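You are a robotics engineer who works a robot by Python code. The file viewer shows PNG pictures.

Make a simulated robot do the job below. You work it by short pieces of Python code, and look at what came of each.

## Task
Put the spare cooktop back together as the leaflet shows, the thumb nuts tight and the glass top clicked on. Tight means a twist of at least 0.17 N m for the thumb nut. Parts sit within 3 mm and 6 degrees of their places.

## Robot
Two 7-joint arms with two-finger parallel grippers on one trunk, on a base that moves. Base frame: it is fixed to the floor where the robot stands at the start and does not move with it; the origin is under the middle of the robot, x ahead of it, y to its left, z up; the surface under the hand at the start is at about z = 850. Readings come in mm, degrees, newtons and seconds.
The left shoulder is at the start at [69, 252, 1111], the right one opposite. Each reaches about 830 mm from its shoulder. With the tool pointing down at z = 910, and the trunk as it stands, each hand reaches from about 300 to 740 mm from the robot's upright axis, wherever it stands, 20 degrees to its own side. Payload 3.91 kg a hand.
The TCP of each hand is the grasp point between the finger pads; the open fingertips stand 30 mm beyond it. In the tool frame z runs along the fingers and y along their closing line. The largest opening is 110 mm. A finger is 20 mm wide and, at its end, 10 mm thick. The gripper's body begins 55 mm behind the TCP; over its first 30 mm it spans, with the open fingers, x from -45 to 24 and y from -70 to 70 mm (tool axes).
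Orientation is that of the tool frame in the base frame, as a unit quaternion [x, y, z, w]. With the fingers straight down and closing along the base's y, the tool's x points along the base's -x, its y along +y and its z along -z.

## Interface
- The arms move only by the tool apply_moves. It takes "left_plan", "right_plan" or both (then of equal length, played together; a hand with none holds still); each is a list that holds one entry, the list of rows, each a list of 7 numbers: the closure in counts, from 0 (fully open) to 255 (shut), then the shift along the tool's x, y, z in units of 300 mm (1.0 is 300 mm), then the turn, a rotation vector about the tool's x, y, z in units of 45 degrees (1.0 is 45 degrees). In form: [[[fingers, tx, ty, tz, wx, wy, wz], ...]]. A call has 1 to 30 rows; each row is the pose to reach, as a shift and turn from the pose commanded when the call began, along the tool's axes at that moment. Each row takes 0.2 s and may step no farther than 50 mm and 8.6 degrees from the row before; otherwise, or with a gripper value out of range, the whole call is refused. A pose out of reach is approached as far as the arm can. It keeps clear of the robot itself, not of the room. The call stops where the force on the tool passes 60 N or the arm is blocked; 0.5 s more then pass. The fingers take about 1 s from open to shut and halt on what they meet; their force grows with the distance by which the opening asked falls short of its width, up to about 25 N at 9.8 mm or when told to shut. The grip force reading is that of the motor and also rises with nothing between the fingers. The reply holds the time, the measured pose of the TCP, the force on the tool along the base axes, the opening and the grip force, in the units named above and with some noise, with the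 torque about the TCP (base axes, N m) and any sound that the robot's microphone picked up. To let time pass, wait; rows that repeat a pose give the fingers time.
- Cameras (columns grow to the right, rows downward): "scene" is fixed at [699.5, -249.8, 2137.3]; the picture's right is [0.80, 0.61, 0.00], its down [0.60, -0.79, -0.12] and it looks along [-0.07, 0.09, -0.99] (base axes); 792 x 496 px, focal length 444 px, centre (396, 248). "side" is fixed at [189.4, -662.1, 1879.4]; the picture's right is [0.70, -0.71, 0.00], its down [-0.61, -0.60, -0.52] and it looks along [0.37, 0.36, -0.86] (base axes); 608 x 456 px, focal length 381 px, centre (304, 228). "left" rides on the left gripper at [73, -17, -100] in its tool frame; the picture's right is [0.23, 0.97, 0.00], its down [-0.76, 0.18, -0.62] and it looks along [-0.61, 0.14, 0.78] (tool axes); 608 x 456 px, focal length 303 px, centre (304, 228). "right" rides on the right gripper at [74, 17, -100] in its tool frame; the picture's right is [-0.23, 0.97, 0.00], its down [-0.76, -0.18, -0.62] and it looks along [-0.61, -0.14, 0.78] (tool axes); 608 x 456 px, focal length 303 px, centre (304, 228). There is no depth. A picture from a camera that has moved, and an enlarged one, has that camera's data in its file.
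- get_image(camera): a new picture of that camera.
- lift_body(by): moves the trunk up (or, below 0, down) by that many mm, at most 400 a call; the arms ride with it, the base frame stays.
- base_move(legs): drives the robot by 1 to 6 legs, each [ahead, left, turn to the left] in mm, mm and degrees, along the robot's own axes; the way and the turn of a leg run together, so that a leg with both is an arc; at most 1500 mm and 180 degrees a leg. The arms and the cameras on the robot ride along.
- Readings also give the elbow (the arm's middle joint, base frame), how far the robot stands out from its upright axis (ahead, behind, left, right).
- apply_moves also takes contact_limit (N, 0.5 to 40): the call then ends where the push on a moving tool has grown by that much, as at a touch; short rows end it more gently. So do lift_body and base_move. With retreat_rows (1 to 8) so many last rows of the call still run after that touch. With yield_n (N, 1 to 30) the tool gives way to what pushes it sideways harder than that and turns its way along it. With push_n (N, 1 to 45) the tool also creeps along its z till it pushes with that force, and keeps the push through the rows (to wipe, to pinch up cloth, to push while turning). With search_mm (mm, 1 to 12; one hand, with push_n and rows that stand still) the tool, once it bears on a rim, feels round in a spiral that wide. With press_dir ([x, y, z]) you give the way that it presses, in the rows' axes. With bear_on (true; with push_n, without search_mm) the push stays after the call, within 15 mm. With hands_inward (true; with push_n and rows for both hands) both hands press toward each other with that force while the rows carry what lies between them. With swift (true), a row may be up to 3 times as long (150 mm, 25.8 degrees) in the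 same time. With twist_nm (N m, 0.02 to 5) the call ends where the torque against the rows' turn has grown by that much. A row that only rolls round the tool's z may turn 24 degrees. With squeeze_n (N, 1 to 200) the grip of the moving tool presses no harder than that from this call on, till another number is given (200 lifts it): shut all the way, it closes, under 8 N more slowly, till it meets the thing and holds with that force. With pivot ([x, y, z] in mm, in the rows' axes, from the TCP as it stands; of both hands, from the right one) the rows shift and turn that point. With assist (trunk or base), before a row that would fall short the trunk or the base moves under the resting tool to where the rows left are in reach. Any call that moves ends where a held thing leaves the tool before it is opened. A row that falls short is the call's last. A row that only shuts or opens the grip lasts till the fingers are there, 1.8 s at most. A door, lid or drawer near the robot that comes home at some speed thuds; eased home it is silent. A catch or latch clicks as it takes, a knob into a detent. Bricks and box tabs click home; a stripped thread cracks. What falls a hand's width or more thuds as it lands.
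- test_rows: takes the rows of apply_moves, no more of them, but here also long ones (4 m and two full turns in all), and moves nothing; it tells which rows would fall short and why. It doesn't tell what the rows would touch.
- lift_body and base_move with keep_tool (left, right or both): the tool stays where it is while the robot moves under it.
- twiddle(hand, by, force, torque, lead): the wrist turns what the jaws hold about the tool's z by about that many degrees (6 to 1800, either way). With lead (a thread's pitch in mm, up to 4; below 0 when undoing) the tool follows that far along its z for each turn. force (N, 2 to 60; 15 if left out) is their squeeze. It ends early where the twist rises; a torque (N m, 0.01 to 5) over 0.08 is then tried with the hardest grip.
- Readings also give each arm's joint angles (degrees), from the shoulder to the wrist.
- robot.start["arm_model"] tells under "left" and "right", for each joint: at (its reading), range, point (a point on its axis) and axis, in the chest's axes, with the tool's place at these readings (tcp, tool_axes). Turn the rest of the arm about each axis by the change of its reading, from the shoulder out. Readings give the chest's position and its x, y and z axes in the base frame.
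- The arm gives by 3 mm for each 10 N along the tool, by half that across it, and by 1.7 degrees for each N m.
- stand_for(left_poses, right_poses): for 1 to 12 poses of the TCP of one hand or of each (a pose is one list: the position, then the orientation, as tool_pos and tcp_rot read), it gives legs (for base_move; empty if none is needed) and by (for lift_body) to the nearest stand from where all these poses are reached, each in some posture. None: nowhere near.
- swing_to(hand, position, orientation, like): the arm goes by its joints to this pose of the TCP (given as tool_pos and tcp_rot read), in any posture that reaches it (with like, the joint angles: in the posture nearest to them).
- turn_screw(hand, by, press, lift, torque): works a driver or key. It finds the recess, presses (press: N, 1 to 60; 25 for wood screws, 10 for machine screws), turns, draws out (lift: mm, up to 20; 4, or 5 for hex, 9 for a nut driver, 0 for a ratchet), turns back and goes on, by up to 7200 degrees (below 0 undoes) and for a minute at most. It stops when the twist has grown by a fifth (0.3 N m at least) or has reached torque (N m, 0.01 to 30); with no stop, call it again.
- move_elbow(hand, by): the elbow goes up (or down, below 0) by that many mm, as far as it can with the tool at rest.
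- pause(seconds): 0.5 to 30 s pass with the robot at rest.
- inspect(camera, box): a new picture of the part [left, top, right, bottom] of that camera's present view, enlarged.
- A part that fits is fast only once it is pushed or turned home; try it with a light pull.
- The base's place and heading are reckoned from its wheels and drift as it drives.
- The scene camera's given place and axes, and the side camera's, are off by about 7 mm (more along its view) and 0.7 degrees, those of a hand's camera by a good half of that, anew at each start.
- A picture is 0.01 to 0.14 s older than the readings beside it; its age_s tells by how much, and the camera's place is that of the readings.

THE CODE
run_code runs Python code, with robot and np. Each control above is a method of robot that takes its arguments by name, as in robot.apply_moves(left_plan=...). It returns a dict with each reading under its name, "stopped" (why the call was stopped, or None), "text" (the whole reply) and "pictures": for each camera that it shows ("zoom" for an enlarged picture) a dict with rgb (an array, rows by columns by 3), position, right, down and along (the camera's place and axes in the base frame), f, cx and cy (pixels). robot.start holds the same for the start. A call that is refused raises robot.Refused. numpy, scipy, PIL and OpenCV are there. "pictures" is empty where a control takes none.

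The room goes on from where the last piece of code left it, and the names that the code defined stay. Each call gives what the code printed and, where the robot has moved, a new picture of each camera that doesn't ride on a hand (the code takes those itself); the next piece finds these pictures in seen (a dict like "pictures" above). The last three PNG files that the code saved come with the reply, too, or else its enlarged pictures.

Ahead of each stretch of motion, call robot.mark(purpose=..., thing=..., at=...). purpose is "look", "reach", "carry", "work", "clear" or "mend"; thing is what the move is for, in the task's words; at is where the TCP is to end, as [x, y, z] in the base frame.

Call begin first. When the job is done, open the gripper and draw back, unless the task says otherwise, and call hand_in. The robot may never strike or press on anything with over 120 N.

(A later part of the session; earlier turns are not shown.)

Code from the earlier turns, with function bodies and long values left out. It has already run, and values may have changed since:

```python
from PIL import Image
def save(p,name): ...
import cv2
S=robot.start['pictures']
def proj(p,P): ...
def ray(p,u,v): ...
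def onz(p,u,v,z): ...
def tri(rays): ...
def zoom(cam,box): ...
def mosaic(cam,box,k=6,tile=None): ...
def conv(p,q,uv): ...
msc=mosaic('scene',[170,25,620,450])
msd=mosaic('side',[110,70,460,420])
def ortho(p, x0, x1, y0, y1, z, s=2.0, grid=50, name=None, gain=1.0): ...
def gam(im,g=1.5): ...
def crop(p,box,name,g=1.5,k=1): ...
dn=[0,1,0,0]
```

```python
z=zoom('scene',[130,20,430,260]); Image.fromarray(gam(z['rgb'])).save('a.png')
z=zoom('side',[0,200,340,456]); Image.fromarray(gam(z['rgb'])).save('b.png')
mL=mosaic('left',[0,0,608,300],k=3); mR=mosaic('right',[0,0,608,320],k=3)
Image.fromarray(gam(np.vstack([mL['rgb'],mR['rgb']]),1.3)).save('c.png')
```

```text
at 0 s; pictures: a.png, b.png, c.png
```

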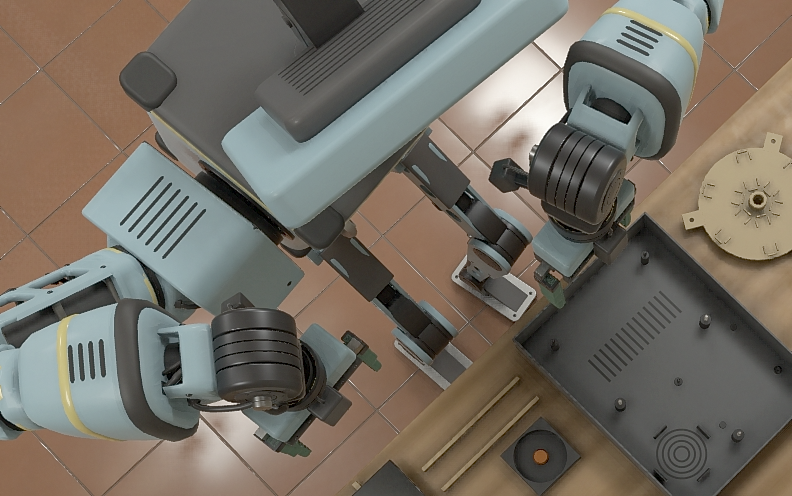

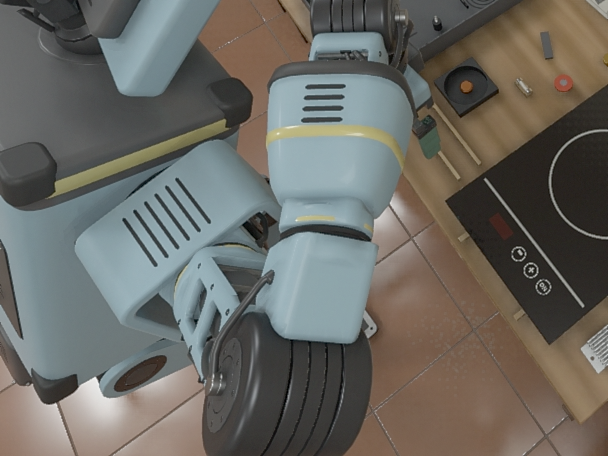

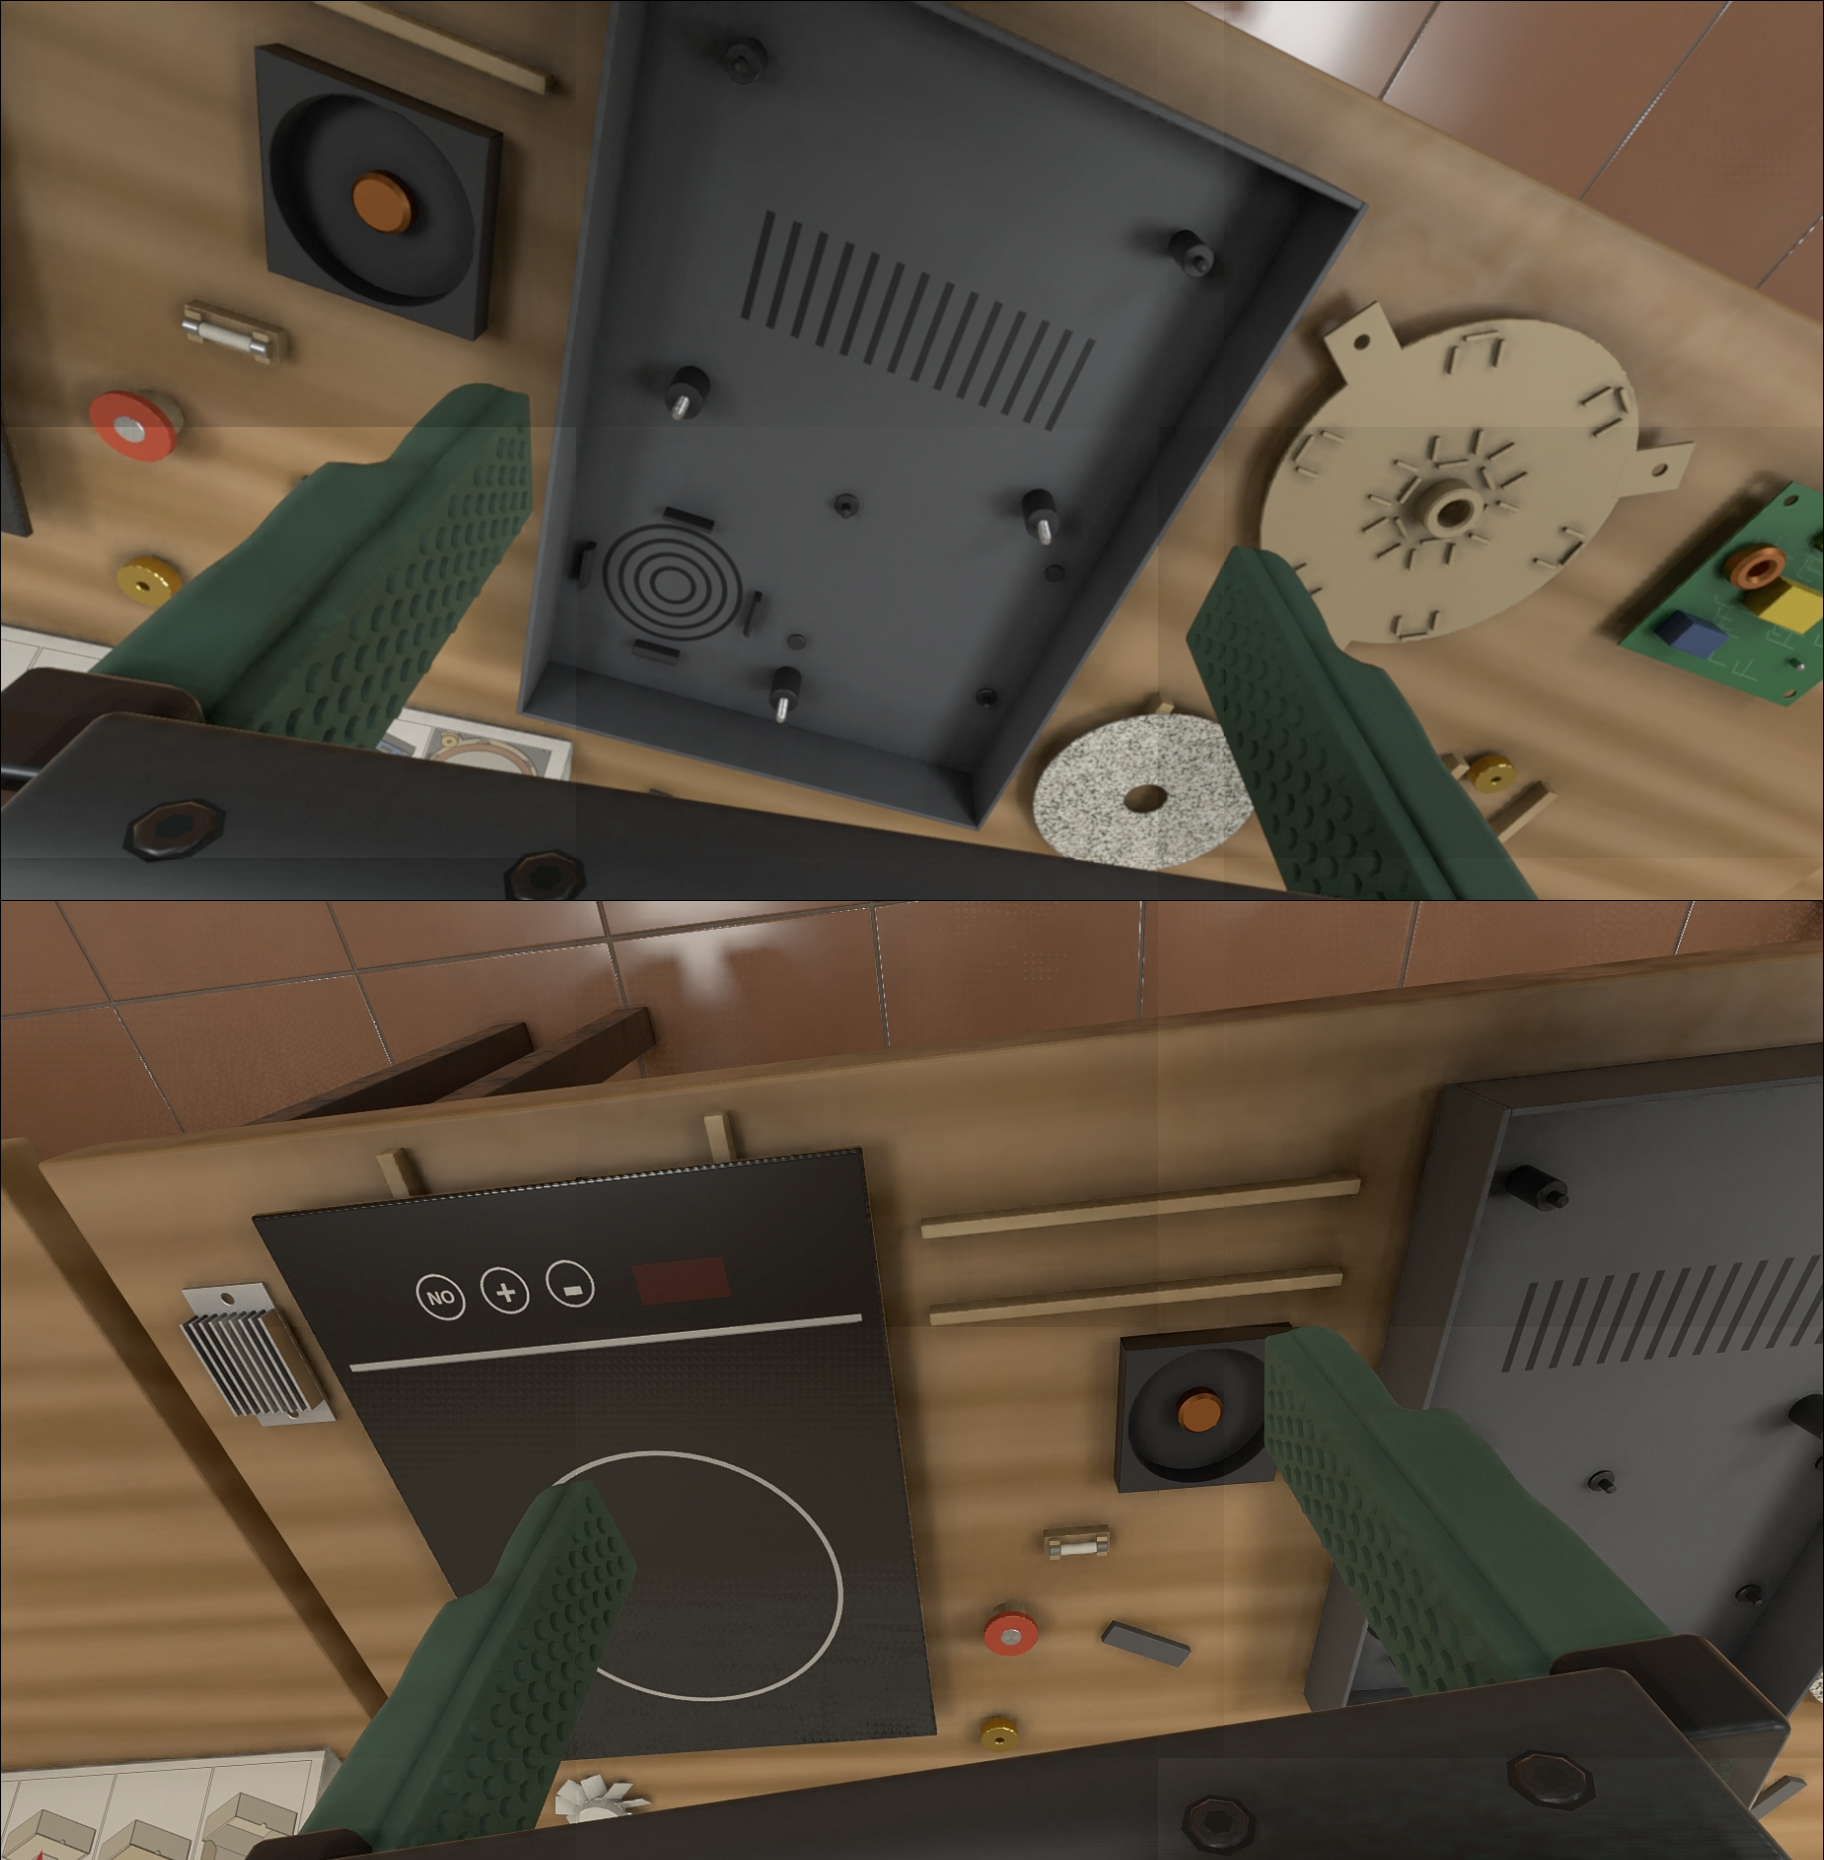

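```python
from scipy.spatial.transform import Rotation as Rot
from scipy.optimize import least_squares
def patch(p,c,half,s=3.0):
    n=int(round(half*s)); t=(np.arange(-n,n+1))/s
    Y,X=np.meshgrid(c[1]-t,c[0]-t); P=np.stack([X,Y,np.full_like(X,c[2])],-1)
    uv=proj(p,P).astype(np.float32)
    return cv2.remap(p['rgb'],uv[...,0]-0.5,uv[...,1]-0.5,cv2.INTER_CUBIC)
def feat(im,s=3.0):
    g=np.log(im.astype(np.float32).mean(2)+12)
    return cv2.GaussianBlur(g,(0,0),0.5*s)-cv2.GaussianBlur(g,(0,0),3*s)
def match(pa,ca,pb,cb,half,rng,s=3.0):
    A=patch(pa,ca,half,s);B=patch(pb,cb,half+rng,s)
    R=cv2.matchTemplate(feat(B,s),feat(A,s),cv2.TM_CCOEFF_NORMED)
    _,mx,_,(j,i)=cv2.minMaxLoc(R)
    di=dj=0
    if 0<i<R.shape[0]-1 and 0<j<R.shape[1]-1:
        di=0.5*(R[i-1,j]-R[i+1,j])/(R[i-1,j]-2*R[i,j]+R[i+1,j]); dj=0.5*(R[i,j-1]-R[i,j+1])/(R[i,j-1]-2*R[i,j]+R[i,j+1])
    n=(R.shape[0]-1)/2
    return np.array([cb[0]-(i+di-n)/s,cb[1]-(j+dj-n)/s,cb[2]]),mx
def o850(px,py,side): # from the first ortho pictures
    return (950-py/2.2,(600 if side=='a' else -50)-px/2.2)
F0={ # name:(x,y at z=850 in scene ortho, z guess, half)
'plus':(*o850(990,1340,'b'),866,14),'on':(*o850(1056,1349,'b'),866,14),'minus':(*o850(924,1331,'b'),866,14),
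'lineL':(*o850(665,1234,'b'),866,10),'lineR':(*o850(1180,1303,'b'),866,10),
'hs1':(*o850(1313,1242,'b'),853,6),'hs2':(*o850(1293,1374,'b'),853,6),
'red':(*o850(581,755,'b'),868,12),'nutR1':(*o850(632,544,'b'),860,7),'nutR2':(*o850(1401,778,'b'),860,7),
'motor':(*o850(320,1013,'b'),864,12),'imp':(*o850(1290,508,'b'),870,17),
'grille':(*o850(1478,670,'a'),853,30),'ventL':(*o850(1117,950,'a'),853,12),'ventL2':(*o850(1107,1036,'a'),853,12),'ventR':(*o850(1420,1078,'a'),853,12),
'mica':(*o850(816,466,'a'),862,30),'coil':(932,47.5,855,18),
'ear1':(*o850(711,751,'a'),853,8),'ear2':(*o850(482,1049,'a'),853,8),'ear3':(*o850(854,1100,'a'),853,8),'hub':(*o850(670,971,'a'),870,12),
'pb1':(*o850(99,822,'a'),853,6),'pb2':(*o850(318,1049,'a'),853,6),'cb1':(*o850(381,143,'a'),861,7),'cb2':(*o850(775,196,'a'),861,7),
'nutL':(*o850(366,607,'a'),860,7),'pad1':(*o850(1327,623,'a'),855,7),'pad2':(*o850(1055,783,'a'),855,7),
}
views={'sc0':msc,'sd0':msd,'L0':mL,'R0':mR}
OBS=[]; tiles=[]
for n,(x,y,z,h) in F0.items():
    uv=proj(msc,[x,y,850]); c=onz(msc,*uv,z)
    row=[cv2.resize(gam(patch(msc,c,h+4)),(90,90))]; txt=n
    OBS.append(['sc0',n,uv,1.0])
    for vn in('sd0','L0','R0'):
        p=views[vn]; u=proj(p,c)
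        if not(0<u[0]<p['rgb'].shape[1] and 0<u[1]<p['rgb'].shape[0]): row.append(np.zeros((90,90,3),np.uint8)); continue
        q,m=match(msc,c,p,c,h,22)
        txt+=f' | {vn} {np.round(q-c,1)[:2]} {m:.2f}'
        OBS.append([vn,n,proj(p,q),m]); row.append(cv2.resize(gam(patch(p,q,h+4)),(90,90)))
    print(txt); t=np.hstack(row).copy(); cv2.putText(t,n,(2,12),0,0.45,(0,255,0),1); tiles.append(t)
def sheet(tiles,nc,name):
    tiles=list(tiles)
    while len(tiles)%nc: tiles.append(np.zeros_like(tiles[0]))
    Image.fromarray(np.vstack([np.hstack([np.pad(t,((2,2),(4,4),(0,0))) for t in tiles[i:i+nc]]) for i in range(0,len(tiles),nc)])).save(name)
sheet(tiles,4,'a.png')
print('feet',onz(S['scene'],300,200,40),onz(S['scene'],325,160,40),onz(S['scene'],343,168,40))
```

```text
plus | sd0 [ 0.3 10.4] 0.97 | R0 [4.9 8.8] 0.96
on | sd0 [ 0.5 10.6] 0.98 | R0 [5.1 8.5] 0.96
minus | sd0 [ 0.1 10.2] 0.96 | R0 [4.6 9.1] 0.98
lineL | sd0 [-0.6  9.7] 0.99 | R0 [ 4.1 10.7] 0.98
lineR | sd0 [-2.7 10.4] 0.50 | R0 [2.6 8.6] 0.49
hs1 | sd0 [-3.5  8.1] 0.93 | R0 [ 0.8 14.5] 0.49
hs2 | sd0 [-3.1  7.8] 0.81 | R0 [ 1.  13.8] 0.79
red | sd0 [-5.8  7. ] 0.88 | L0 [-7.8  3.2] 0.74 | R0 [-2.  13.7] 0.68
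nutR1 | sd0 [-5.4  7.8] 0.97 | L0 [-6.2  2.2] 0.90 | R0 [ 0.1 14.1] 0.87
nutR2 | sd0 [-2.9 10.4] 0.96 | R0 [14.5 20.7] 0.47
motor | sd0 [-9.4  2.1] 0.66 | L0 [-13.1   7.3] 0.66 | R0 [-8.7 11. ] 0.65
imp | sd0 [-8.7  7.1] 0.44 | R0 [22.   1.7] 0.42
grille | sd0 [-5.   7.4] 0.96 | L0 [-7.3  3.2] 0.96 | R0 [16.8 -4.1] 0.10
ventL | sd0 [-5.2 11.5] 0.34 | L0 [-9.7  3.8] 0.95 | R0 [ -5.5 -16.4] 0.85
ventL2 | sd0 [22. 19.] 0.23 | L0 [-10.    3.9] 0.98 | R0 [ -5.3 -16.6] 0.67
ventR | sd0 [22. -8.] 0.39 | L0 [-8.7  2.3] 0.99 | R0 [-0.8 14.7] 0.99
mica | sd0 [-9.1  3.7] 0.90 | L0 [-14.7   3.9] 0.77
coil | sd0 [-11.    3.6] 0.66 | R0 [ 13.  -20.8] 0.18
ear1 | sd0 [-3.4  8.1] 0.61 | L0 [-11.7 -17.7] 0.52
ear2 | sd0 [-3.8  7. ] 0.51 | L0 [-9.9  7.5] 0.90
ear3 | sd0 [-3.3  8.1] 0.93 | L0 [-8.8  5.6] 0.91
hub | sd0 [-6.1  5.6] 0.89 | L0 [-11.    5.5] 0.87
pb1 | sd0 [10.7 -5.4] 0.62 | L0 [-11.7   7.7] 0.58
pb2 | sd0 [20.4  9.7] 0.57 | L0 [-11.3   7.8] 0.93
cb1 | sd0 [-10.4   3.4] 0.60
cb2 | sd0 [-9.4  4.6] 0.97
nutL | sd0 [-9.2  3.5] 0.90 | L0 [-15.5   3.2] 0.81
pad1 | sd0 [-6.3  6.7] 0.85 | L0 [-9.2  4.4] 0.81 | R0 [-16.   9.] 0.38
pad2 | sd0 [-6.8  5.1] 0.73 | L0 [-10.8   4.1] 0.76 | R0 [-10.7 -22. ] 0.53
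feet [  43.08291157 -150.53334821   40.        ] [15.52177731 77.85893047 40.        ] [109.81059989  99.46021638  40.        ]
at 0 s; pictures: a.png
```

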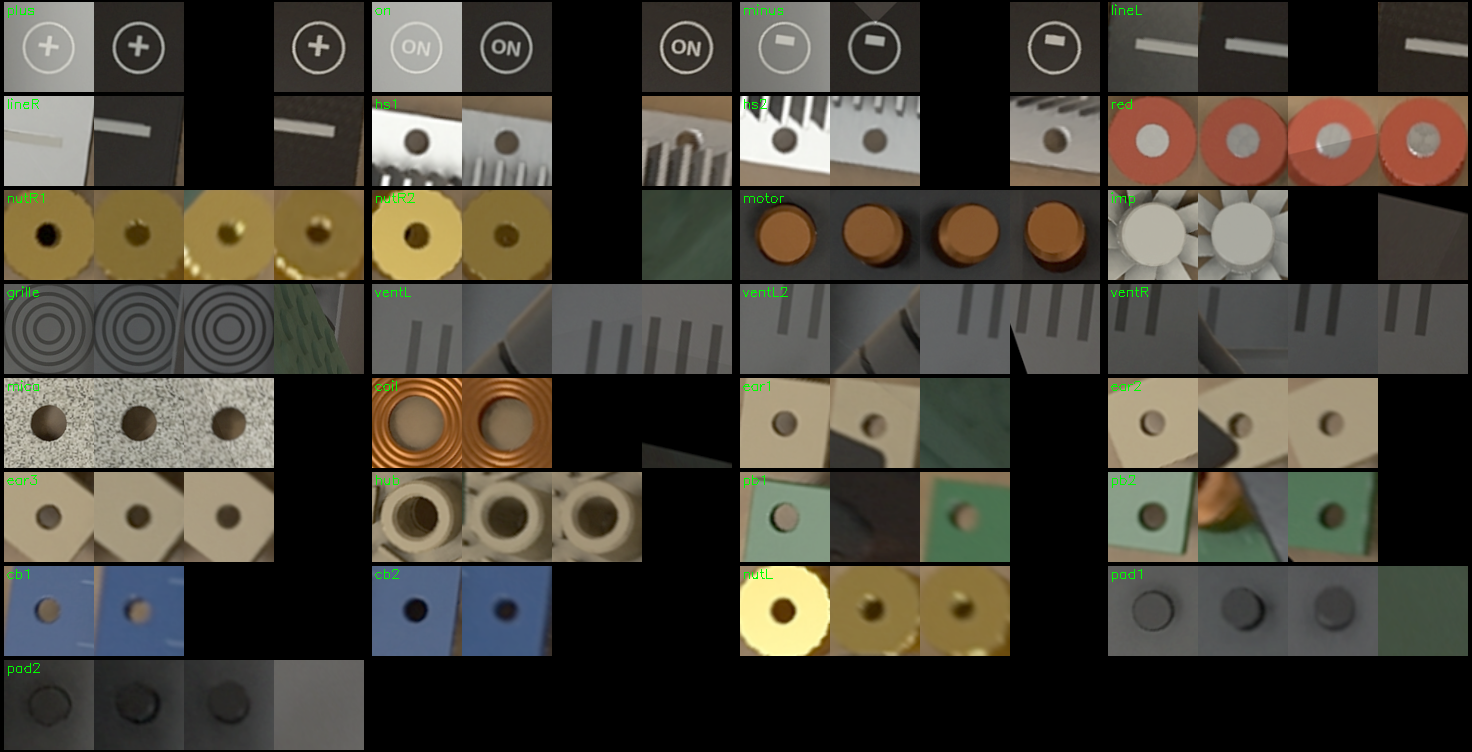

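```python
bad={('sd0','lineR'),('R0','lineR'),('R0','hs1'),('R0','nutR2'),('R0','imp'),('R0','grille'),('sd0','ventL'),('R0','ventL'),('sd0','ventL2'),('R0','ventL2'),('sd0','ventR'),('R0','coil'),('L0','ear1'),('sd0','pb1'),('sd0','pb2'),('R0','pad1'),('R0','pad2'),('sd0','motor'),('L0','motor'),('R0','motor')}
OBS=[o for o in OBS if (o[0],o[1]) not in bad and o[1] not in('lineR','motor')]
st=robot.start
def Rq(q): return Rot.from_quat(q).as_matrix()
def fingerpts(pos,R,w):
    out={}
    for sy in(1,-1):
        for sx in(1,-1):
            out[(sx,sy,'i')]=pos+R@np.array([10*sx,sy*w/2,30]); out[(sx,sy,'o')]=pos+R@np.array([10*sx,sy*(w/2+10),30])
    return out
def cropc(p,uv,half,k,marks=(),g=1.6,ticks=True):
    u0,v0=int(uv[0]-half),int(uv[1]-half)
    M=np.array([[1/k,0,u0+0.5/k-0.5],[0,1/k,v0+0.5/k-0.5]])
    n=int(2*half*k)
    im=gam(cv2.warpAffine(p['rgb'],M,(n,n),flags=cv2.INTER_CUBIC|cv2.WARP_INVERSE_MAP),g).copy()
    for m in marks:
        cv2.drawMarker(im,(int((m[0]-u0)*k),int((m[1]-v0)*k)),(255,0,0),cv2.MARKER_CROSS,7,1)
    cv2.putText(im,f'{u0},{v0} x{k}',(2,12),0,0.45,(255,255,0),1)
    return im
T=[]
for h,vns in(('left',('sc0','sd0','L0')),('right',('sc0','sd0','R0'))):
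    pos=np.array(st[h+'_tool_pos']);R=Rq(st[h+'_tcp_rot']);fp=fingerpts(pos,R,110)
    for vn in vns:
        for sy in(1,-1):
            pts=[proj(views[vn],v) for k,v in fp.items() if k[1]==sy]
            c=np.mean(pts,0)
            T.append(cropc(views[vn],c,100,2,pts))
sheet(T,4,'a.png')
```

```text
at 0 s; pictures: a.png
```

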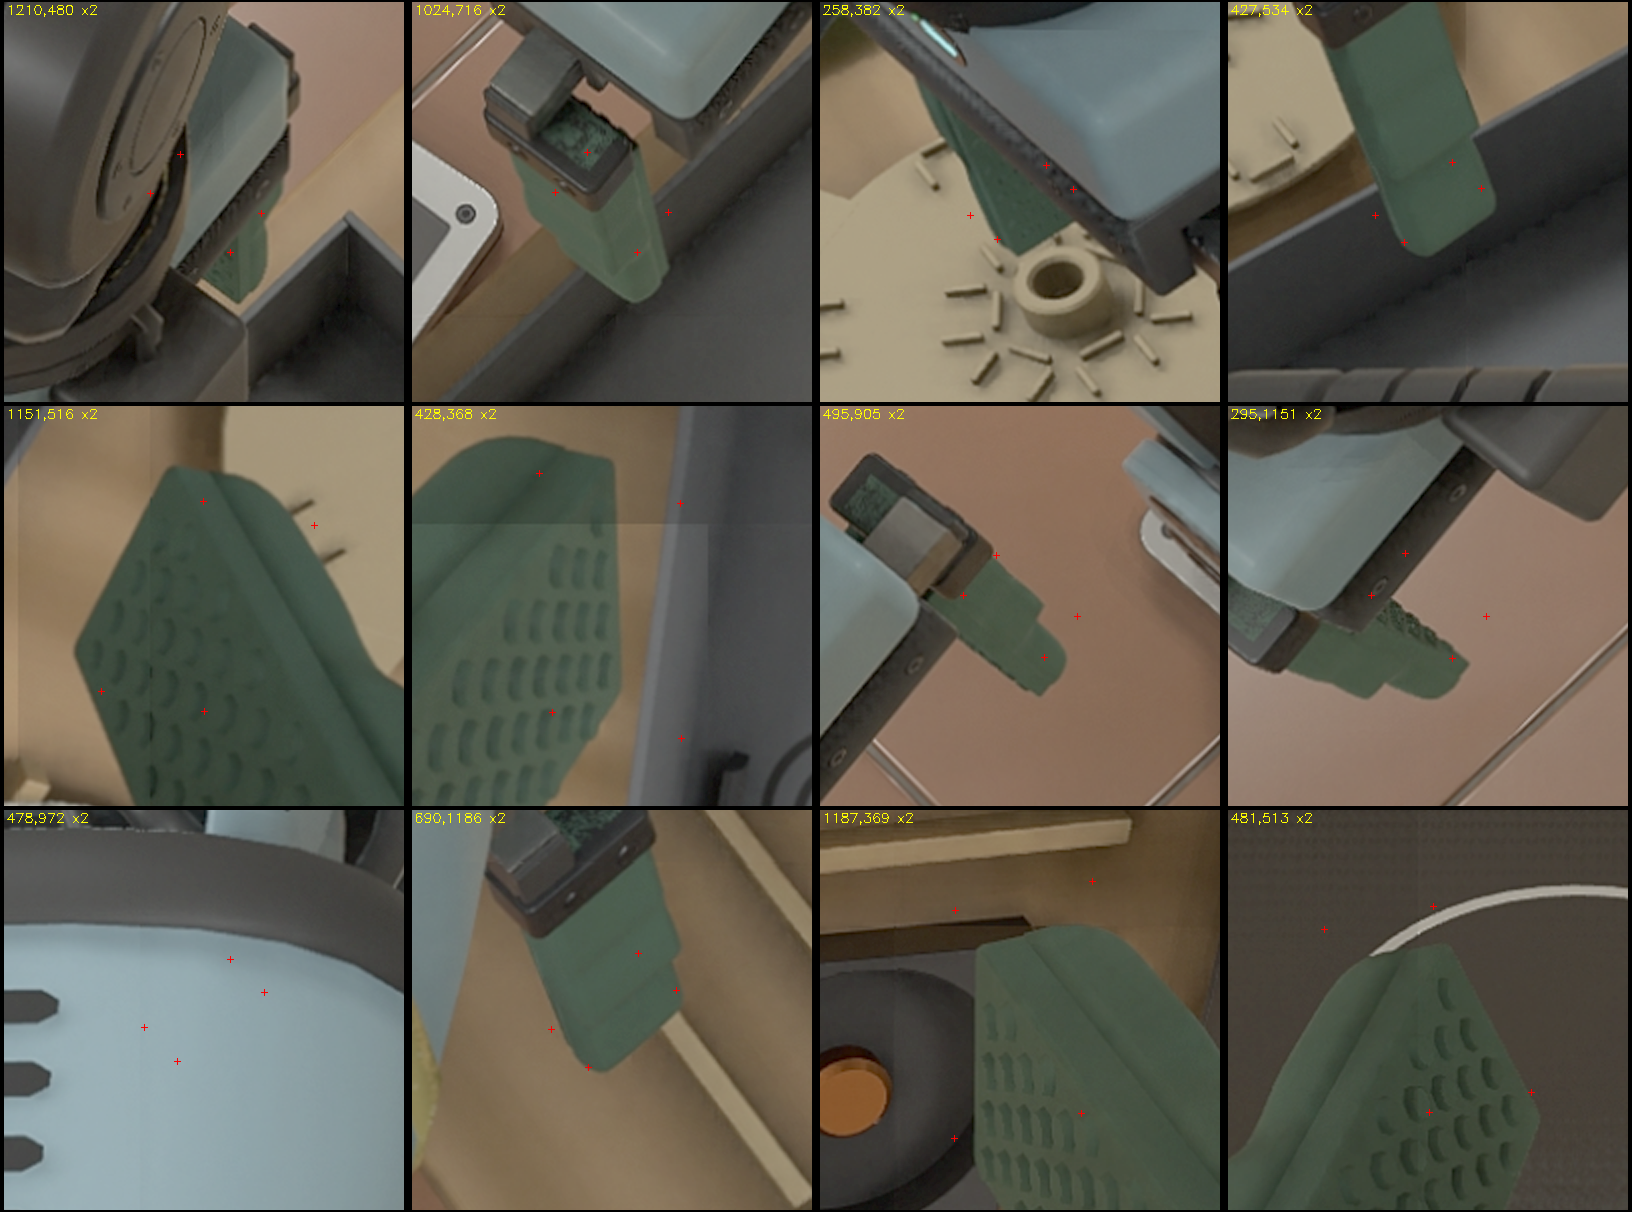

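```python
def camR(p):
    M=np.stack([p['right'],p['down'],p['along']],1).astype(float); u,_,vt=np.linalg.svd(M); return u@vt
MOUNT={'left':np.array([73.5,-17,-100.]),'right':np.array([73.5,17,-100.])}
Rd=Rq([0,1,0,0])
def _mr(sg):
    al=np.array([-0.6074,0.1422*sg,0.7816]);ri=np.array([0.2278*sg,0.9737,0]);al/=np.linalg.norm(al);ri-=al*(ri@al);ri/=np.linalg.norm(ri)
    return np.stack([ri,np.cross(al,ri),al],1)
MOUNTR={'left':_mr(1),'right':_mr(-1)}
SHOT={'l0':dict(hand='left',pos=np.array(st['left_tool_pos']),R=Rq(st['left_tcp_rot']),w=110,stand=0,sig=1.0),
      'r0':dict(hand='right',pos=np.array(st['right_tool_pos']),R=Rq(st['right_tcp_rot']),w=110,stand=0,sig=1.0)}
VI={'sc0':('scene',None),'sd0':('side',None),'L0':('left','l0'),'R0':('right','r0')}
TOBS=[('L0','l0',(1,1),(1233.5,546)),('L0','l0',(-1,1),(1186,639)),('L0','l0',(1,-1),(529,395)),('L0','l0',(-1,-1),(533,511)),
('R0','r0',(1,1),(1265.5,437.5)),('R0','r0',(-1,1),(1264.5,546.5)),('R0','r0',(1,-1),(591.5,580.5)),('R0','r0',(-1,-1),(637,666.5)),
('sd0','l0',(1,1),(356.5,508.5)),('sc0','r0',(-1,-1),(415.5,1280)),('sc0','r0',(-1,1),(606,1050)),('sc0','l0',(-1,1),(1327,630.5)),('sc0','l0',(-1,-1),(1152,849))]
PTS={}
for n,(x,y,z,h) in F0.items():
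    if any(o[1]==n for o in OBS): PTS[n]=onz(msc,*proj(msc,[x,y,850]),z)
ZG={'glass':['plus','on','minus','lineL'],'floor':['grille','ventL','ventL2','ventR'],'ear':['ear1','ear2','ear3'],'nut':['nutR1','nutR2','nutL'],'cb':['cb1','cb2'],'pb':['pb1','pb2'],'hs':['hs1','hs2'],'pad':['pad1','pad2']}
ZP={'grille':(853,3)}
CAL={'scene':np.zeros(6),'side':np.zeros(6),'left':np.zeros(6),'right':np.zeros(6),'tip':np.array([9.5,0,30.])}
DR={0:np.zeros(3)}; DRS={}
SD={}
def rv(v): return cv2.Rodrigues(np.asarray(v,float))[0]
def drift(d,pos,R):
    Rz=rv([0,0,np.radians(d[2])]); return Rz@(pos-[550,0,0])+[550+d[0],d[1],0],Rz@R
def shotpose(s,X=None):
    sh=SHOT[s]; d=(X['sd_'+s] if X else SD.get(s,np.zeros(6))); dr=(X.get('dr_%d'%sh['stand'],np.zeros(3)) if X else DR[sh['stand']])
    return drift(dr,sh['pos']+d[:3],rv(np.radians(d[3:]))@sh['R'])
def campose(cam,s,X=None):
    d=(X[cam] if X else CAL[cam])
    if s is None: pos=np.array(S[cam]['position'],float);R=camR(S[cam])
    else:
        p,Rt=shotpose(s,X); pos=p+Rt@MOUNT[cam];R=Rt@MOUNTR[cam]
    return pos+R@d[:3],R@rv(np.radians(d[3:]))
def setcam(p,pos,R):
    p['position']=pos;p['right']=R[:,0];p['down']=R[:,1];p['along']=R[:,2];return p
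def solve(verbose=True):
    X0={k:v.copy() for k,v in CAL.items()}
    for s in SHOT: X0['sd_'+s]=SD.get(s,np.zeros(6)).copy()
    for k in DR:
        if k>0: X0['dr_%d'%k]=DR[k].copy()
    for n in PTS: X0['p_'+n]=PTS[n].copy()
    keys=list(X0);sz=np.cumsum([0]+[len(X0[k]) for k in keys])
    def un(x): return {k:x[sz[i]:sz[i+1]] for i,k in enumerate(keys)}
    def res(x,lab=None):
        X=un(x);r=[]
        C={vn:campose(c,s,X) for vn,(c,s) in VI.items()}
        def e(vn,P,uv,sig):
            pos,R=C[vn];q=(P-pos)@R;p=views[vn]
            return np.array([q[0]-(uv[0]-p['cx'])/p['f']*q[2],q[1]-(uv[1]-p['cy'])/p['f']*q[2]])/sig
        for vn,n,uv,m in OBS:
            ee=e(vn,X['p_'+n],uv,0.25);r.append(ee)
            if lab is not None: lab.append((vn,n,ee*0.25))
        for vn,s,k,uv in TOBS:
            p,R=shotpose(s,X);t=X['tip']
            loc=X['p_'+k] if isinstance(k,str) else np.array([k[0]*t[0],k[1]*(SHOT[s]['w']/2+t[1]),t[2]])
            sg=0.4 if VI[vn][1] else 0.7
            if isinstance(k,str): sg=0.25
            ee=e(vn,p+R@loc,uv,sg);r.append(ee)
            if lab is not None: lab.append((vn,(s,k),ee*sg))
        for c in('scene','side'): r.append(X[c]/np.array([6,6,10,.5,.5,.5]))
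        for c in('left','right'): r.append(X[c]/np.array([3,3,5,.35,.35,.35]))
        r.append((X['tip']-[9.7,0,30])/0.4)
        for s in SHOT: r.append(X['sd_'+s]/(np.array([1,1,1,.12,.12,.12])*SHOT[s]['sig']))
        for k in DR:
            if k>0: r.append(X['dr_%d'%k]/np.array([30,30,3]))
        for g,ns in ZG.items():
            zs=np.array([X['p_'+n][2] for n in ns]);r.append((zs-zs.mean())/0.15)
        for n,(z,s_) in ZP.items(): r.append(np.array([(X['p_'+n][2]-z)/s_]))
        return np.concatenate(r)
    x0=np.concatenate([X0[k] for k in keys])
    o=least_squares(res,x0,loss='soft_l1',f_scale=2.0,x_scale='jac',max_nfev=40)
    X=un(o.x)
    for k in CAL: CAL[k]=X[k].copy()
    for s in SHOT: SD[s]=X['sd_'+s].copy()
    for k in DR:
        if k>0: DR[k]=X['dr_%d'%k].copy()
    for n in PTS: PTS[n]=X['p_'+n].copy()
    for vn,(c,s) in VI.items(): setcam(views[vn],*campose(c,s))
    lab=[];res(o.x,lab)
    cov=np.linalg.pinv(o.jac.T@o.jac); sg=un(np.sqrt(np.diag(cov)))
    print('rms',np.sqrt(np.mean([l[2]**2 for l in lab])).round(2),'big:',[(l[0],l[1],l[2].round(1).tolist()) for l in lab if np.abs(l[2]).max()>0.6])
    if verbose:
        for k in CAL: print(k,CAL[k].round(2),sg[k].round(2))
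        for k in DR:
            if k>0: print('drift',k,DR[k].round(2),sg['dr_%d'%k].round(2))
        print({s:SD[s].round(2).tolist() for s in list(SD)[-6:]})
    return sg
np.set_printoptions(suppress=True,linewidth=160)
sg=solve()
for n in PTS: print(n,PTS[n].round(1),sg['p_'+n].round(1))
```

```text
rms 0.1 big: []
scene [-1.46 -3.79  4.66  0.4   0.11 -0.38] [2.33 2.12 3.76 0.1  0.11 0.12]
side [ 3.08 -1.07 -1.23  0.1  -0.32 -0.02] [2.04 1.7  3.32 0.09 0.1  0.12]
left [ 2.87  2.14  2.84 -0.22  0.21  0.19] [0.43 0.53 0.79 0.16 0.13 0.12]
right [-0.95 -1.92 -3.31  0.   -0.23 -0.07] [0.49 0.52 0.84 0.15 0.15 0.12]
tip [ 9.6   0.58 30.07] [0.14 0.27 0.4 ]
{'l0': [0.04, -0.09, -1.11, 0.04, -0.01, -0.02], 'r0': [-0.01, 0.08, 0.55, -0.03, -0.0, -0.01]}
plus [ 344.4 -484.7  875.3] [1.2 1.5 1.5]
on [ 340.7 -514.   875.3] [1.2 1.6 1.5]
minus [ 348.2 -455.4  875.3] [1.2 1.4 1.5]
lineL [ 390.4 -340.3  875.3] [1.  1.1 1.5]
hs1 [ 383.5 -634.5  852.1] [1.4 2.  1.7]
hs2 [ 323.8 -625.8  852.1] [1.4 1.9 1.7]
red [ 602.4 -301.7  868.5] [1.3 1.1 1.5]
nutR1 [ 696.6 -324.6  862.3] [1.6 1.2 1.6]
nutR2 [ 594.1 -669.2  862.3] [1.7 2.1 1.6]
imp [ 714.7 -618.8  862.5] [1.9 2.  1.7]
grille [638.2 -62.  858.3] [1.4 1.  1.5]
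ventL [510.9 100.2 858.3] [1.2 1.2 1.5]
ventL2 [472.  104.6 858.3] [1.1 1.2 1.5]
ventR [454.2 -36.9 858.3] [1.  0.9 1.5]
mica [728.2 235.7 862.9] [1.8 1.8 1.7]
coil [922.9  59.6 851.6] [2.3 1.6 2. ]
ear1 [600.  281.8 864.3] [1.6 1.8 1.6]
ear2 [465.2 384.3 864.3] [1.5 2.1 1.6]
ear3 [443.4 216.7 864.3] [1.2 1.5 1.6]
hub [502.6 294.7 876.5] [1.4 1.8 1.6]
pb1 [565.8 558.9 862.9] [1.9 2.8 1.6]
pb2 [464.3 459.4 862.9] [1.6 2.4 1.6]
cb1 [872.5 433.2 862.3] [2.4 2.6 1.9]
cb2 [849.6 255.3 862.3] [2.2 2.  1.9]
nutL [663.4 439.  862.3] [1.9 2.4 1.6]
pad1 [658.9   6.4 858.7] [1.5 1.1 1.6]
pad2 [585.9 128.5 858.7] [1.4 1.3 1.6]
at 0 s; pictures: none, as the robot has not moved
```

```python
def multi(P,vns,half=14,k=None,size=260,marks=None,g=1.7,label=''):
    T=[]
    for vn in vns:
        p=views[vn] if isinstance(vn,str) else vn
        d=(np.asarray(P)-p['position'])@p['along']; hp=half*p['f']/d; kk=size/(2*hp)
        uv=proj(p,P); u0,v0=uv-hp
        M=np.array([[1/kk,0,u0+0.5/kk-0.5],[0,1/kk,v0+0.5/kk-0.5]])
        im=gam(cv2.warpAffine(p['rgb'],M,(size,size),flags=cv2.INTER_CUBIC|cv2.WARP_INVERSE_MAP),g).copy()
        for m in ([P] if marks is None else marks):
            m=np.asarray(m,float)
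            if m.ndim==1:
                q=(proj(p,m)-[u0,v0])*kk; cv2.drawMarker(im,(int(q[0]),int(q[1])),(255,0,0),cv2.MARKER_CROSS,7,1)
            else:
                q=(proj(p,m)-[u0,v0])*kk-0.5; cv2.polylines(im,[np.int32(np.round(q*16))],False,(255,0,0),1,cv2.LINE_AA,4)
        cv2.putText(im,label+' '+(vn if isinstance(vn,str) else ''),(2,12),0,0.45,(255,255,0),1)
        T.append(im); TILES.append((p,u0,v0,kk,size))
    return T
TILES=[]
def pick(nc,*xy):
    # sheet pixel coordinates -> rays
    rays=[]
    for x,y in xy:
        size=TILES[0][4]; c=int(x//(size+8)); r_=int(y//(size+4)); p,u0,v0,kk,_=TILES[r_*nc+c]
        rays.append(ray(p,u0+(x-c*(size+8)-4)/kk,v0+(y-r_*(size+4)-2)/kk))
    return rays
def pk(nc,*xy):
    P,e=tri(pick(nc,*xy)); return P.round(2),np.round(e,2)
raw=dict(msc); setcam(raw,np.array(S['scene']['position']),camR(S['scene']))
def fromo(px,py,side,z):
    x,y=o850(px,py,side); return onz(msc,*proj(raw,[x,y,850]),z)
G={'cFL':fromo(1029,444,'a',900),'cFR':fromo(1617,521,'a',900),'cNL':fromo(923,1236,'a',900),'cNR':fromo(1508,1315,'a',900),
'sF':fromo(1317,566,'a',895),'sL':fromo(1080,871,'a',895),'sR':fromo(1463,922,'a',895),'pN':fromo(1297,818,'a',868),'pF':fromo(1075,590,'a',868),'kL':fromo(1032,1152,'a',888),'kR':fromo(1437,1207,'a',888)}
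TILES=[];T=[]
for n,P in G.items(): T+=multi(P,['sc0','sd0','L0'],half=22,label=n,g=2.0)
sheet(T,6,'a.png')
```

```text
at 0 s; pictures: a.png
```

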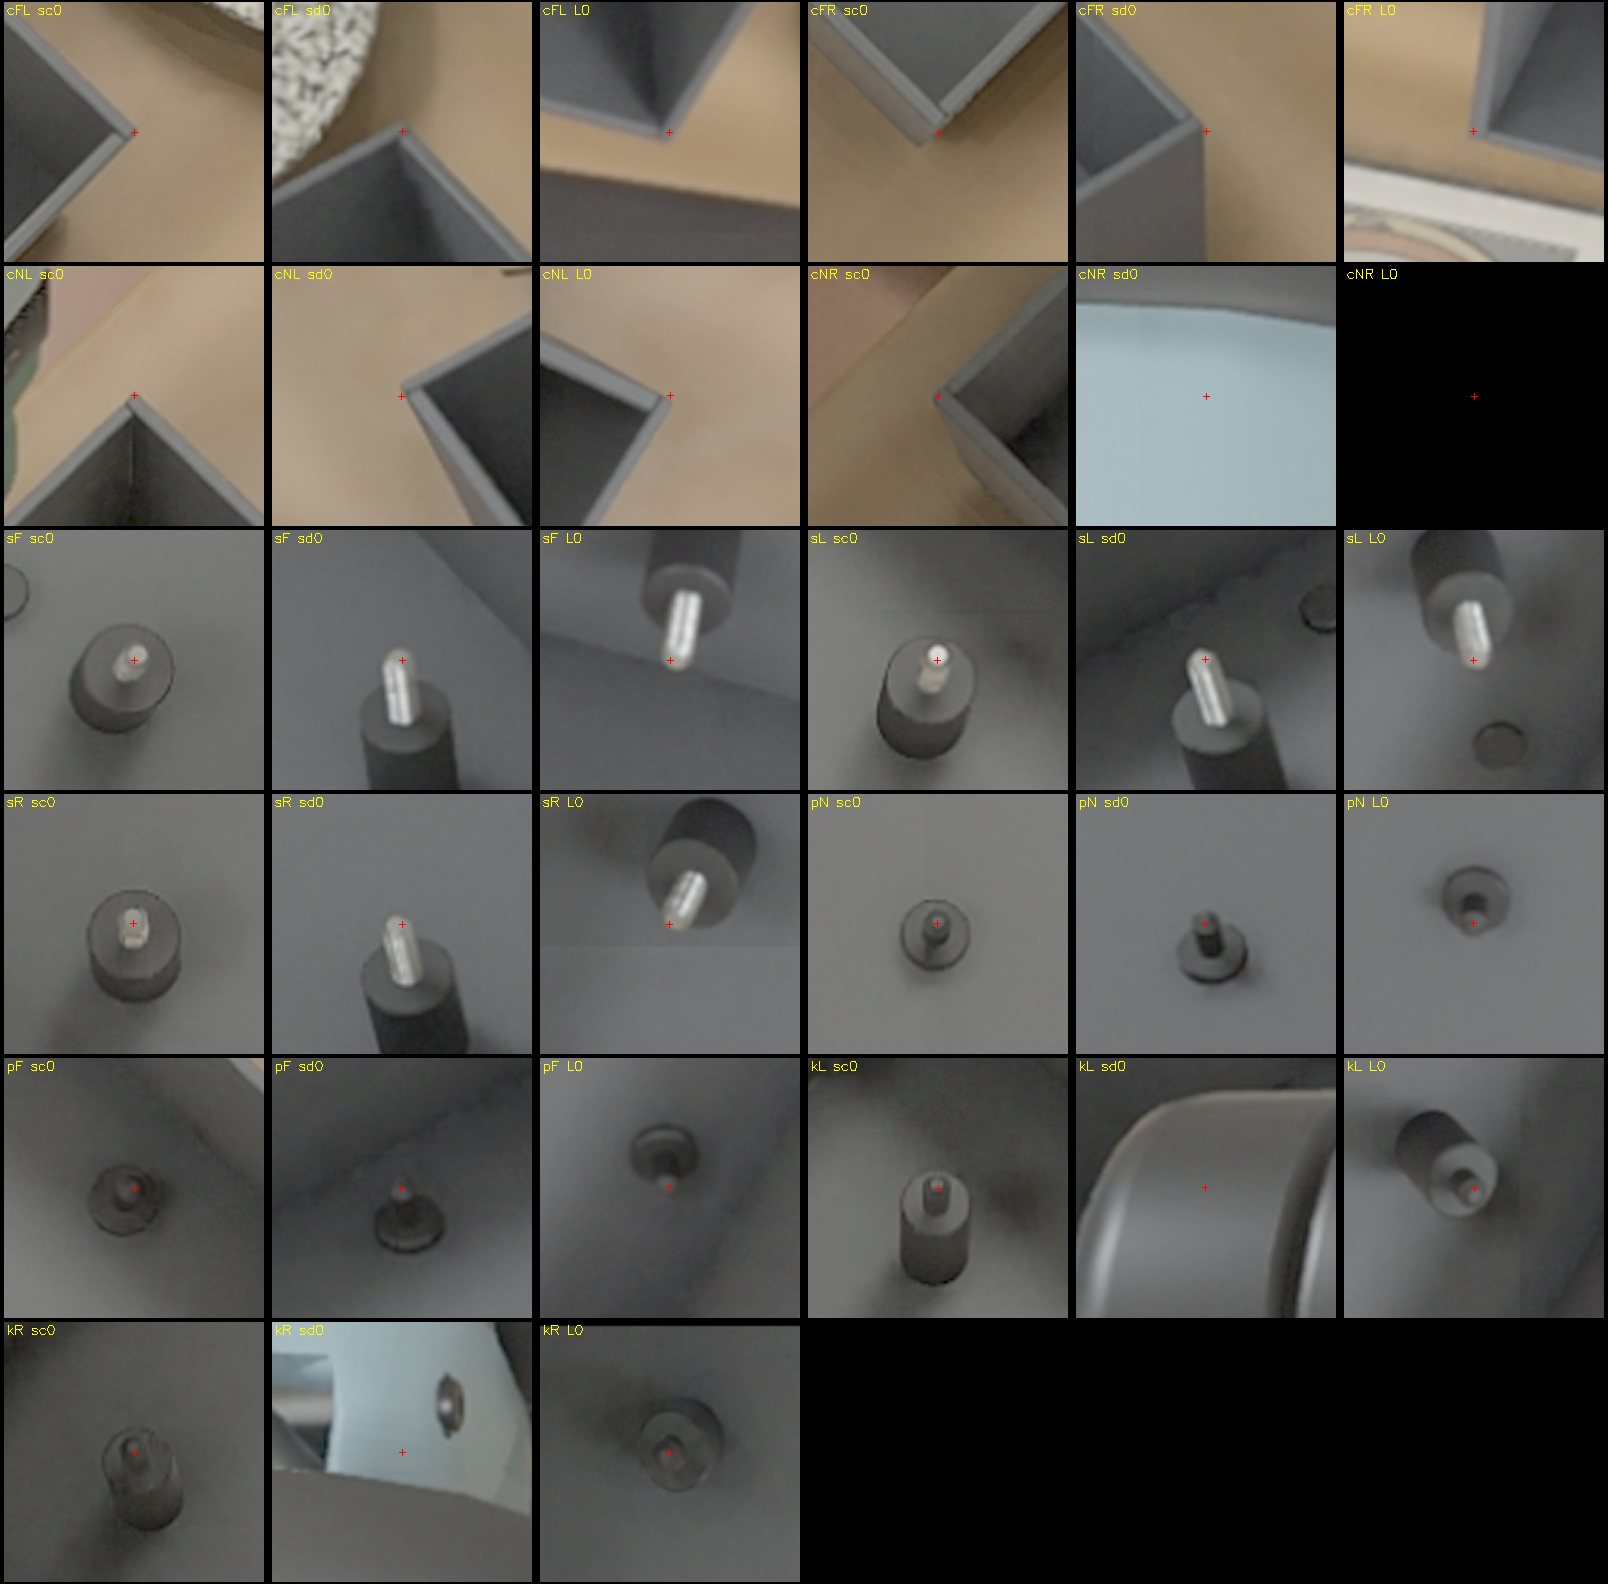

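```python
M={}
M['cFL']=pk(6,(136,131),(402,122),(669,142))
M['cFR']=pk(6,(941,127),(1203,120),(1474,141))
M['cNL']=pk(6,(135,394),(400,386),(672,400))
M['sF_top']=pk(6,(137,654),(397,653),(677,662)); M['sF_seat']=pk(6,(127,669),(404,717),(686,601))
M['sL_top']=pk(6,(937,654),(1200,655),(1478,661)); M['sL_seat']=pk(6,(930,683),(1216,716),(1466,613))
M['sR_top']=pk(6,(133,917),(397,922),(679,920)); M['sR_seat']=pk(6,(134,936),(408,977),(693,883))
M['pN_top']=pk(6,(937,922),(1206,917),(1473,926)); M['pN_seat']=pk(6,(935,934),(1211,950),(1475,902))
M['pF_top']=pk(6,(129,1188),(401,1190),(667,1183)); M['pF_seat']=pk(6,(124,1200),(408,1222),(664,1160))
M['kL_top']=pk(6,(936,1185),(1474,1194)); M['kL_seat']=pk(6,(935,1203),(1463,1181))
M['kR_top']=pk(6,(132,1446),(668,1454)); M['kR_seat']=pk(6,(137,1462),(675,1451))
for k,v in M.items(): print(k,v)
cNR=onz(msc,*proj(msc,ray(*[TILES[9][0],TILES[9][1]+(932-808)/TILES[9][3],TILES[9][2]+(397-266)/TILES[9][3]])[0]+1000*ray(TILES[9][0],TILES[9][1]+(932-808)/TILES[9][3],TILES[9][2]+(397-266)/TILES[9][3])[1]),M['cFL'][0][2])
print(cNR)
a,b,c,d=M['cFL'][0],M['cFR'][0],M['cNL'][0],cNR
print(np.linalg.norm(a-b),np.linalg.norm(c-d),np.linalg.norm(a-c),np.linalg.norm(b-d))
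for u in(a-c,b-d): print(np.degrees(np.arctan2(u[1],u[0])))
for u in(a-b,c-d): print(np.degrees(np.arctan2(u[1],u[0]))-90)
print((a+b+c+d)/4)
```

```text
cFL (array([737.54, 128.29, 902.35]), array([0.06, 0.13, 0.1 ]))
cFR (array([ 705.39, -127.56,  902.42]), array([0.07, 0.2 , 0.14]))
cNL (array([391.75, 172.55, 902.64]), array([0.16, 0.18, 0.21]))
sF_top (array([684.83,   4.61, 895.63]), array([0.15, 0.25, 0.19]))
sF_seat (array([684.76,   4.59, 879.33]), array([0.1 , 0.14, 0.1 ]))
sL_top (array([550.04, 107.01, 896.45]), array([0.04, 0.09, 0.1 ]))
sL_seat (array([549.95, 107.03, 880.11]), array([0.37, 0.49, 0.2 ]))
sR_top (array([528.87, -60.35, 894.65]), array([0.32, 0.44, 0.32]))
sR_seat (array([528.64, -60.69, 878.89]), array([0.02, 0.02, 0.03]))
pN_top (array([571.81,  17.08, 869.68]), array([0.07, 0.4 , 0.35]))
pN_seat (array([571.72,  17.08, 860.82]), array([0.15, 0.17, 0.13]))
pF_top (array([672.62, 116.77, 868.09]), array([0.05, 0.28, 0.32]))
pF_seat (array([672.99, 116.73, 860.66]), array([0.09, 0.38, 0.31]))
kL_top (array([426.03, 128.25, 891.72]), array([0., 0.]))
kL_seat (array([426.01, 128.3 , 883.46]), array([0.16, 0.16]))
kR_top (array([402.91, -49.59, 891.43]), array([0.05, 0.05]))
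kR_seat (array([403.2 , -49.73, 882.25]), array([0.14, 0.14]))
[358.87689348 -83.94124892 902.35      ]
257.8620753426141 258.58941588127334 348.611181404154 349.24766761225237
-7.294013721234006
-7.174603663026576
-7.162222290107948
-7.3034767773695535
[548.38922337  22.33468777 902.44      ]
at 0 s; pictures: none, as the robot has not moved
```

```python
TA=-7.23; TC=np.array([548.4,22.3,0])
def Rz(a): return rv([0,0,np.radians(a)])
def W(u,v,z): return TC+Rz(TA)@np.array([u,v,z],float)
def U(P): return Rz(-TA)@(np.asarray(P,float)-TC)
for k,v in M.items(): print(k,U(v[0]).round(1))
for k,v in PTS.items(): print(k,U(v).round(1))
def ot(p,c,half,z,s=8,grid=10,g=1.6,label='',marks=(),ang=None):
    # ortho in the tray frame; c=(u,v); up=+u, left=+v
    if isinstance(p,str): label=label+' '+p; p=views[p]
    hu,hv=(half,half) if np.isscalar(half) else half
    us=c[0]+hu-(np.arange(int(2*hu*s))+0.5)/s; vs=c[1]+hv-(np.arange(int(2*hv*s))+0.5)/s
    V_,U_=np.meshgrid(vs,us); P=np.stack([U_,V_,np.full_like(U_,z)],-1)@Rz(TA).T+TC
    uv=proj(p,P).astype(np.float32)
    im=gam(cv2.remap(p['rgb'],uv[...,0]-0.5,uv[...,1]-0.5,cv2.INTER_CUBIC),g).copy()
    if grid:
        for u in np.arange(np.ceil((c[0]-hu)/grid)*grid,c[0]+hu,grid):
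            r=int((c[0]+hu-u)*s); cv2.putText(im,str(int(u)),(1,r+4),0,0.35,(255,255,0),1)
            for v in np.arange(np.ceil((c[1]-hv)/grid)*grid,c[1]+hv,grid):
                cv2.drawMarker(im,(int((c[1]+hv-v)*s),r),(0,255,255),cv2.MARKER_CROSS,3,1)
        for v in np.arange(np.ceil((c[1]-hv)/grid)*grid,c[1]+hv,grid):
            cv2.putText(im,str(int(v)),(int((c[1]+hv-v)*s)-12,im.shape[0]-3),0,0.35,(255,255,0),1)
    for m in marks:
        m=np.asarray(m,float)
        if m.ndim==1: cv2.drawMarker(im,(int((c[1]+hv-m[1])*s),int((c[0]+hu-m[0])*s)),(255,0,0),cv2.MARKER_CROSS,9,1)
        else: cv2.polylines(im,[np.int32(np.round((np.stack([(c[1]+hv-m[:,1])*s,(c[0]+hu-m[:,0])*s],1)-0.5)*16))],False,(255,0,0),1,cv2.LINE_AA,4)
    cv2.putText(im,f'{label} z{z:.0f}',(30,12),0,0.45,(255,255,0),1)
    return im
g=U(PTS['grille']); f=U(fromo(320,1013,'b',866))
print(g,f)
T=[ot(v,(100,-72),55,866,s=5,g=2) for v in('sc0','sd0','L0')]+[ot(v,(round(f[0]),round(f[1])),55,866,s=5,g=2) for v in('sc0','sd0','L0')]
sheet(T,3,'a.png')
i_=U(PTS['imp']);h_=U((PTS['hs1']+PTS['hs2'])/2);fu=U(fromo(476,862,'b',860))
T=[ot(v,i_.round(),42,863,s=6,g=1.2) for v in('sc0','sd0','R0')]+[ot(v,h_.round(),42,852,s=6,g=1.2) for v in('sc0','sd0','R0')]
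sheet(T,3,'b.png')
T=[ot(v,fu.round(),21,860,s=10,g=1.2) for v in('sc0','sd0','R0','L0')]+[ot(v,U(PTS['red']).round(),21,868.5,s=10,g=1.2) for v in('sc0','sd0','R0','L0')]
sheet(T,4,'c.png')
```

```text
cFL [174.3 129.  902.4]
cFR [ 174.6 -128.9  902.4]
cNL [-174.3  129.3  902.6]
sF_top [137.6  -0.4 895.6]
sF_seat [137.5  -0.4 879.3]
sL_top [ -9.   84.2 896.4]
sL_seat [ -9.1  84.3 880.1]
sR_top [ -9.  -84.5 894.6]
sR_seat [ -9.2 -84.8 878.9]
pN_top [ 23.9  -2.2 869.7]
pN_seat [ 23.8  -2.2 860.8]
pF_top [111.3 109.4 868.1]
pF_seat [111.7 109.4 860.7]
kL_top [-134.7   89.7  891.7]
kL_seat [-134.8   89.8  883.5]
kR_top [-135.3  -89.6  891.4]
kR_seat [-135.   -89.7  882.2]
plus [-138.5 -528.7  875.3]
on [-138.6 -558.2  875.3]
minus [-138.5 -499.1  875.3]
lineL [-111.1 -379.6  875.3]
hs1 [ -81.  -672.3  852.1]
hs2 [-141.2 -671.3  852.1]
red [  94.3 -314.7  868.5]
nutR1 [ 190.7 -325.5  862.3]
nutR2 [ 132.4 -680.3  862.3]
imp [ 245.6 -615.   862.5]
grille [ 99.7 -72.3 858.3]
ventL [-47.1  72.6 858.3]
ventL2 [-86.1  72.1 858.3]
ventR [-86.  -70.6 858.3]
mica [151.5 234.4 862.9]
coil [366.8  84.2 851.6]
ear1 [ 18.6 263.9 864.3]
ear2 [-128.1  348.7  864.3]
ear3 [-128.7  179.6  864.3]
hub [-79.8 264.5 876.5]
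pb1 [-50.3 534.6 862.9]
pb2 [-138.5  423.1  862.9]
cb1 [269.8 448.4 862.3]
cb2 [269.5 269.  862.3]
nutL [ 61.7 427.9 862.3]
pad1 [111.7  -1.9 858.7]
pad2 [ 23.9 110.1 858.7]
[ 99.73255269 -72.34014592 858.32473877] [ -35.86734266 -214.49254304  866.        ]
at 0 s; pictures: a.png, b.png, c.png
```

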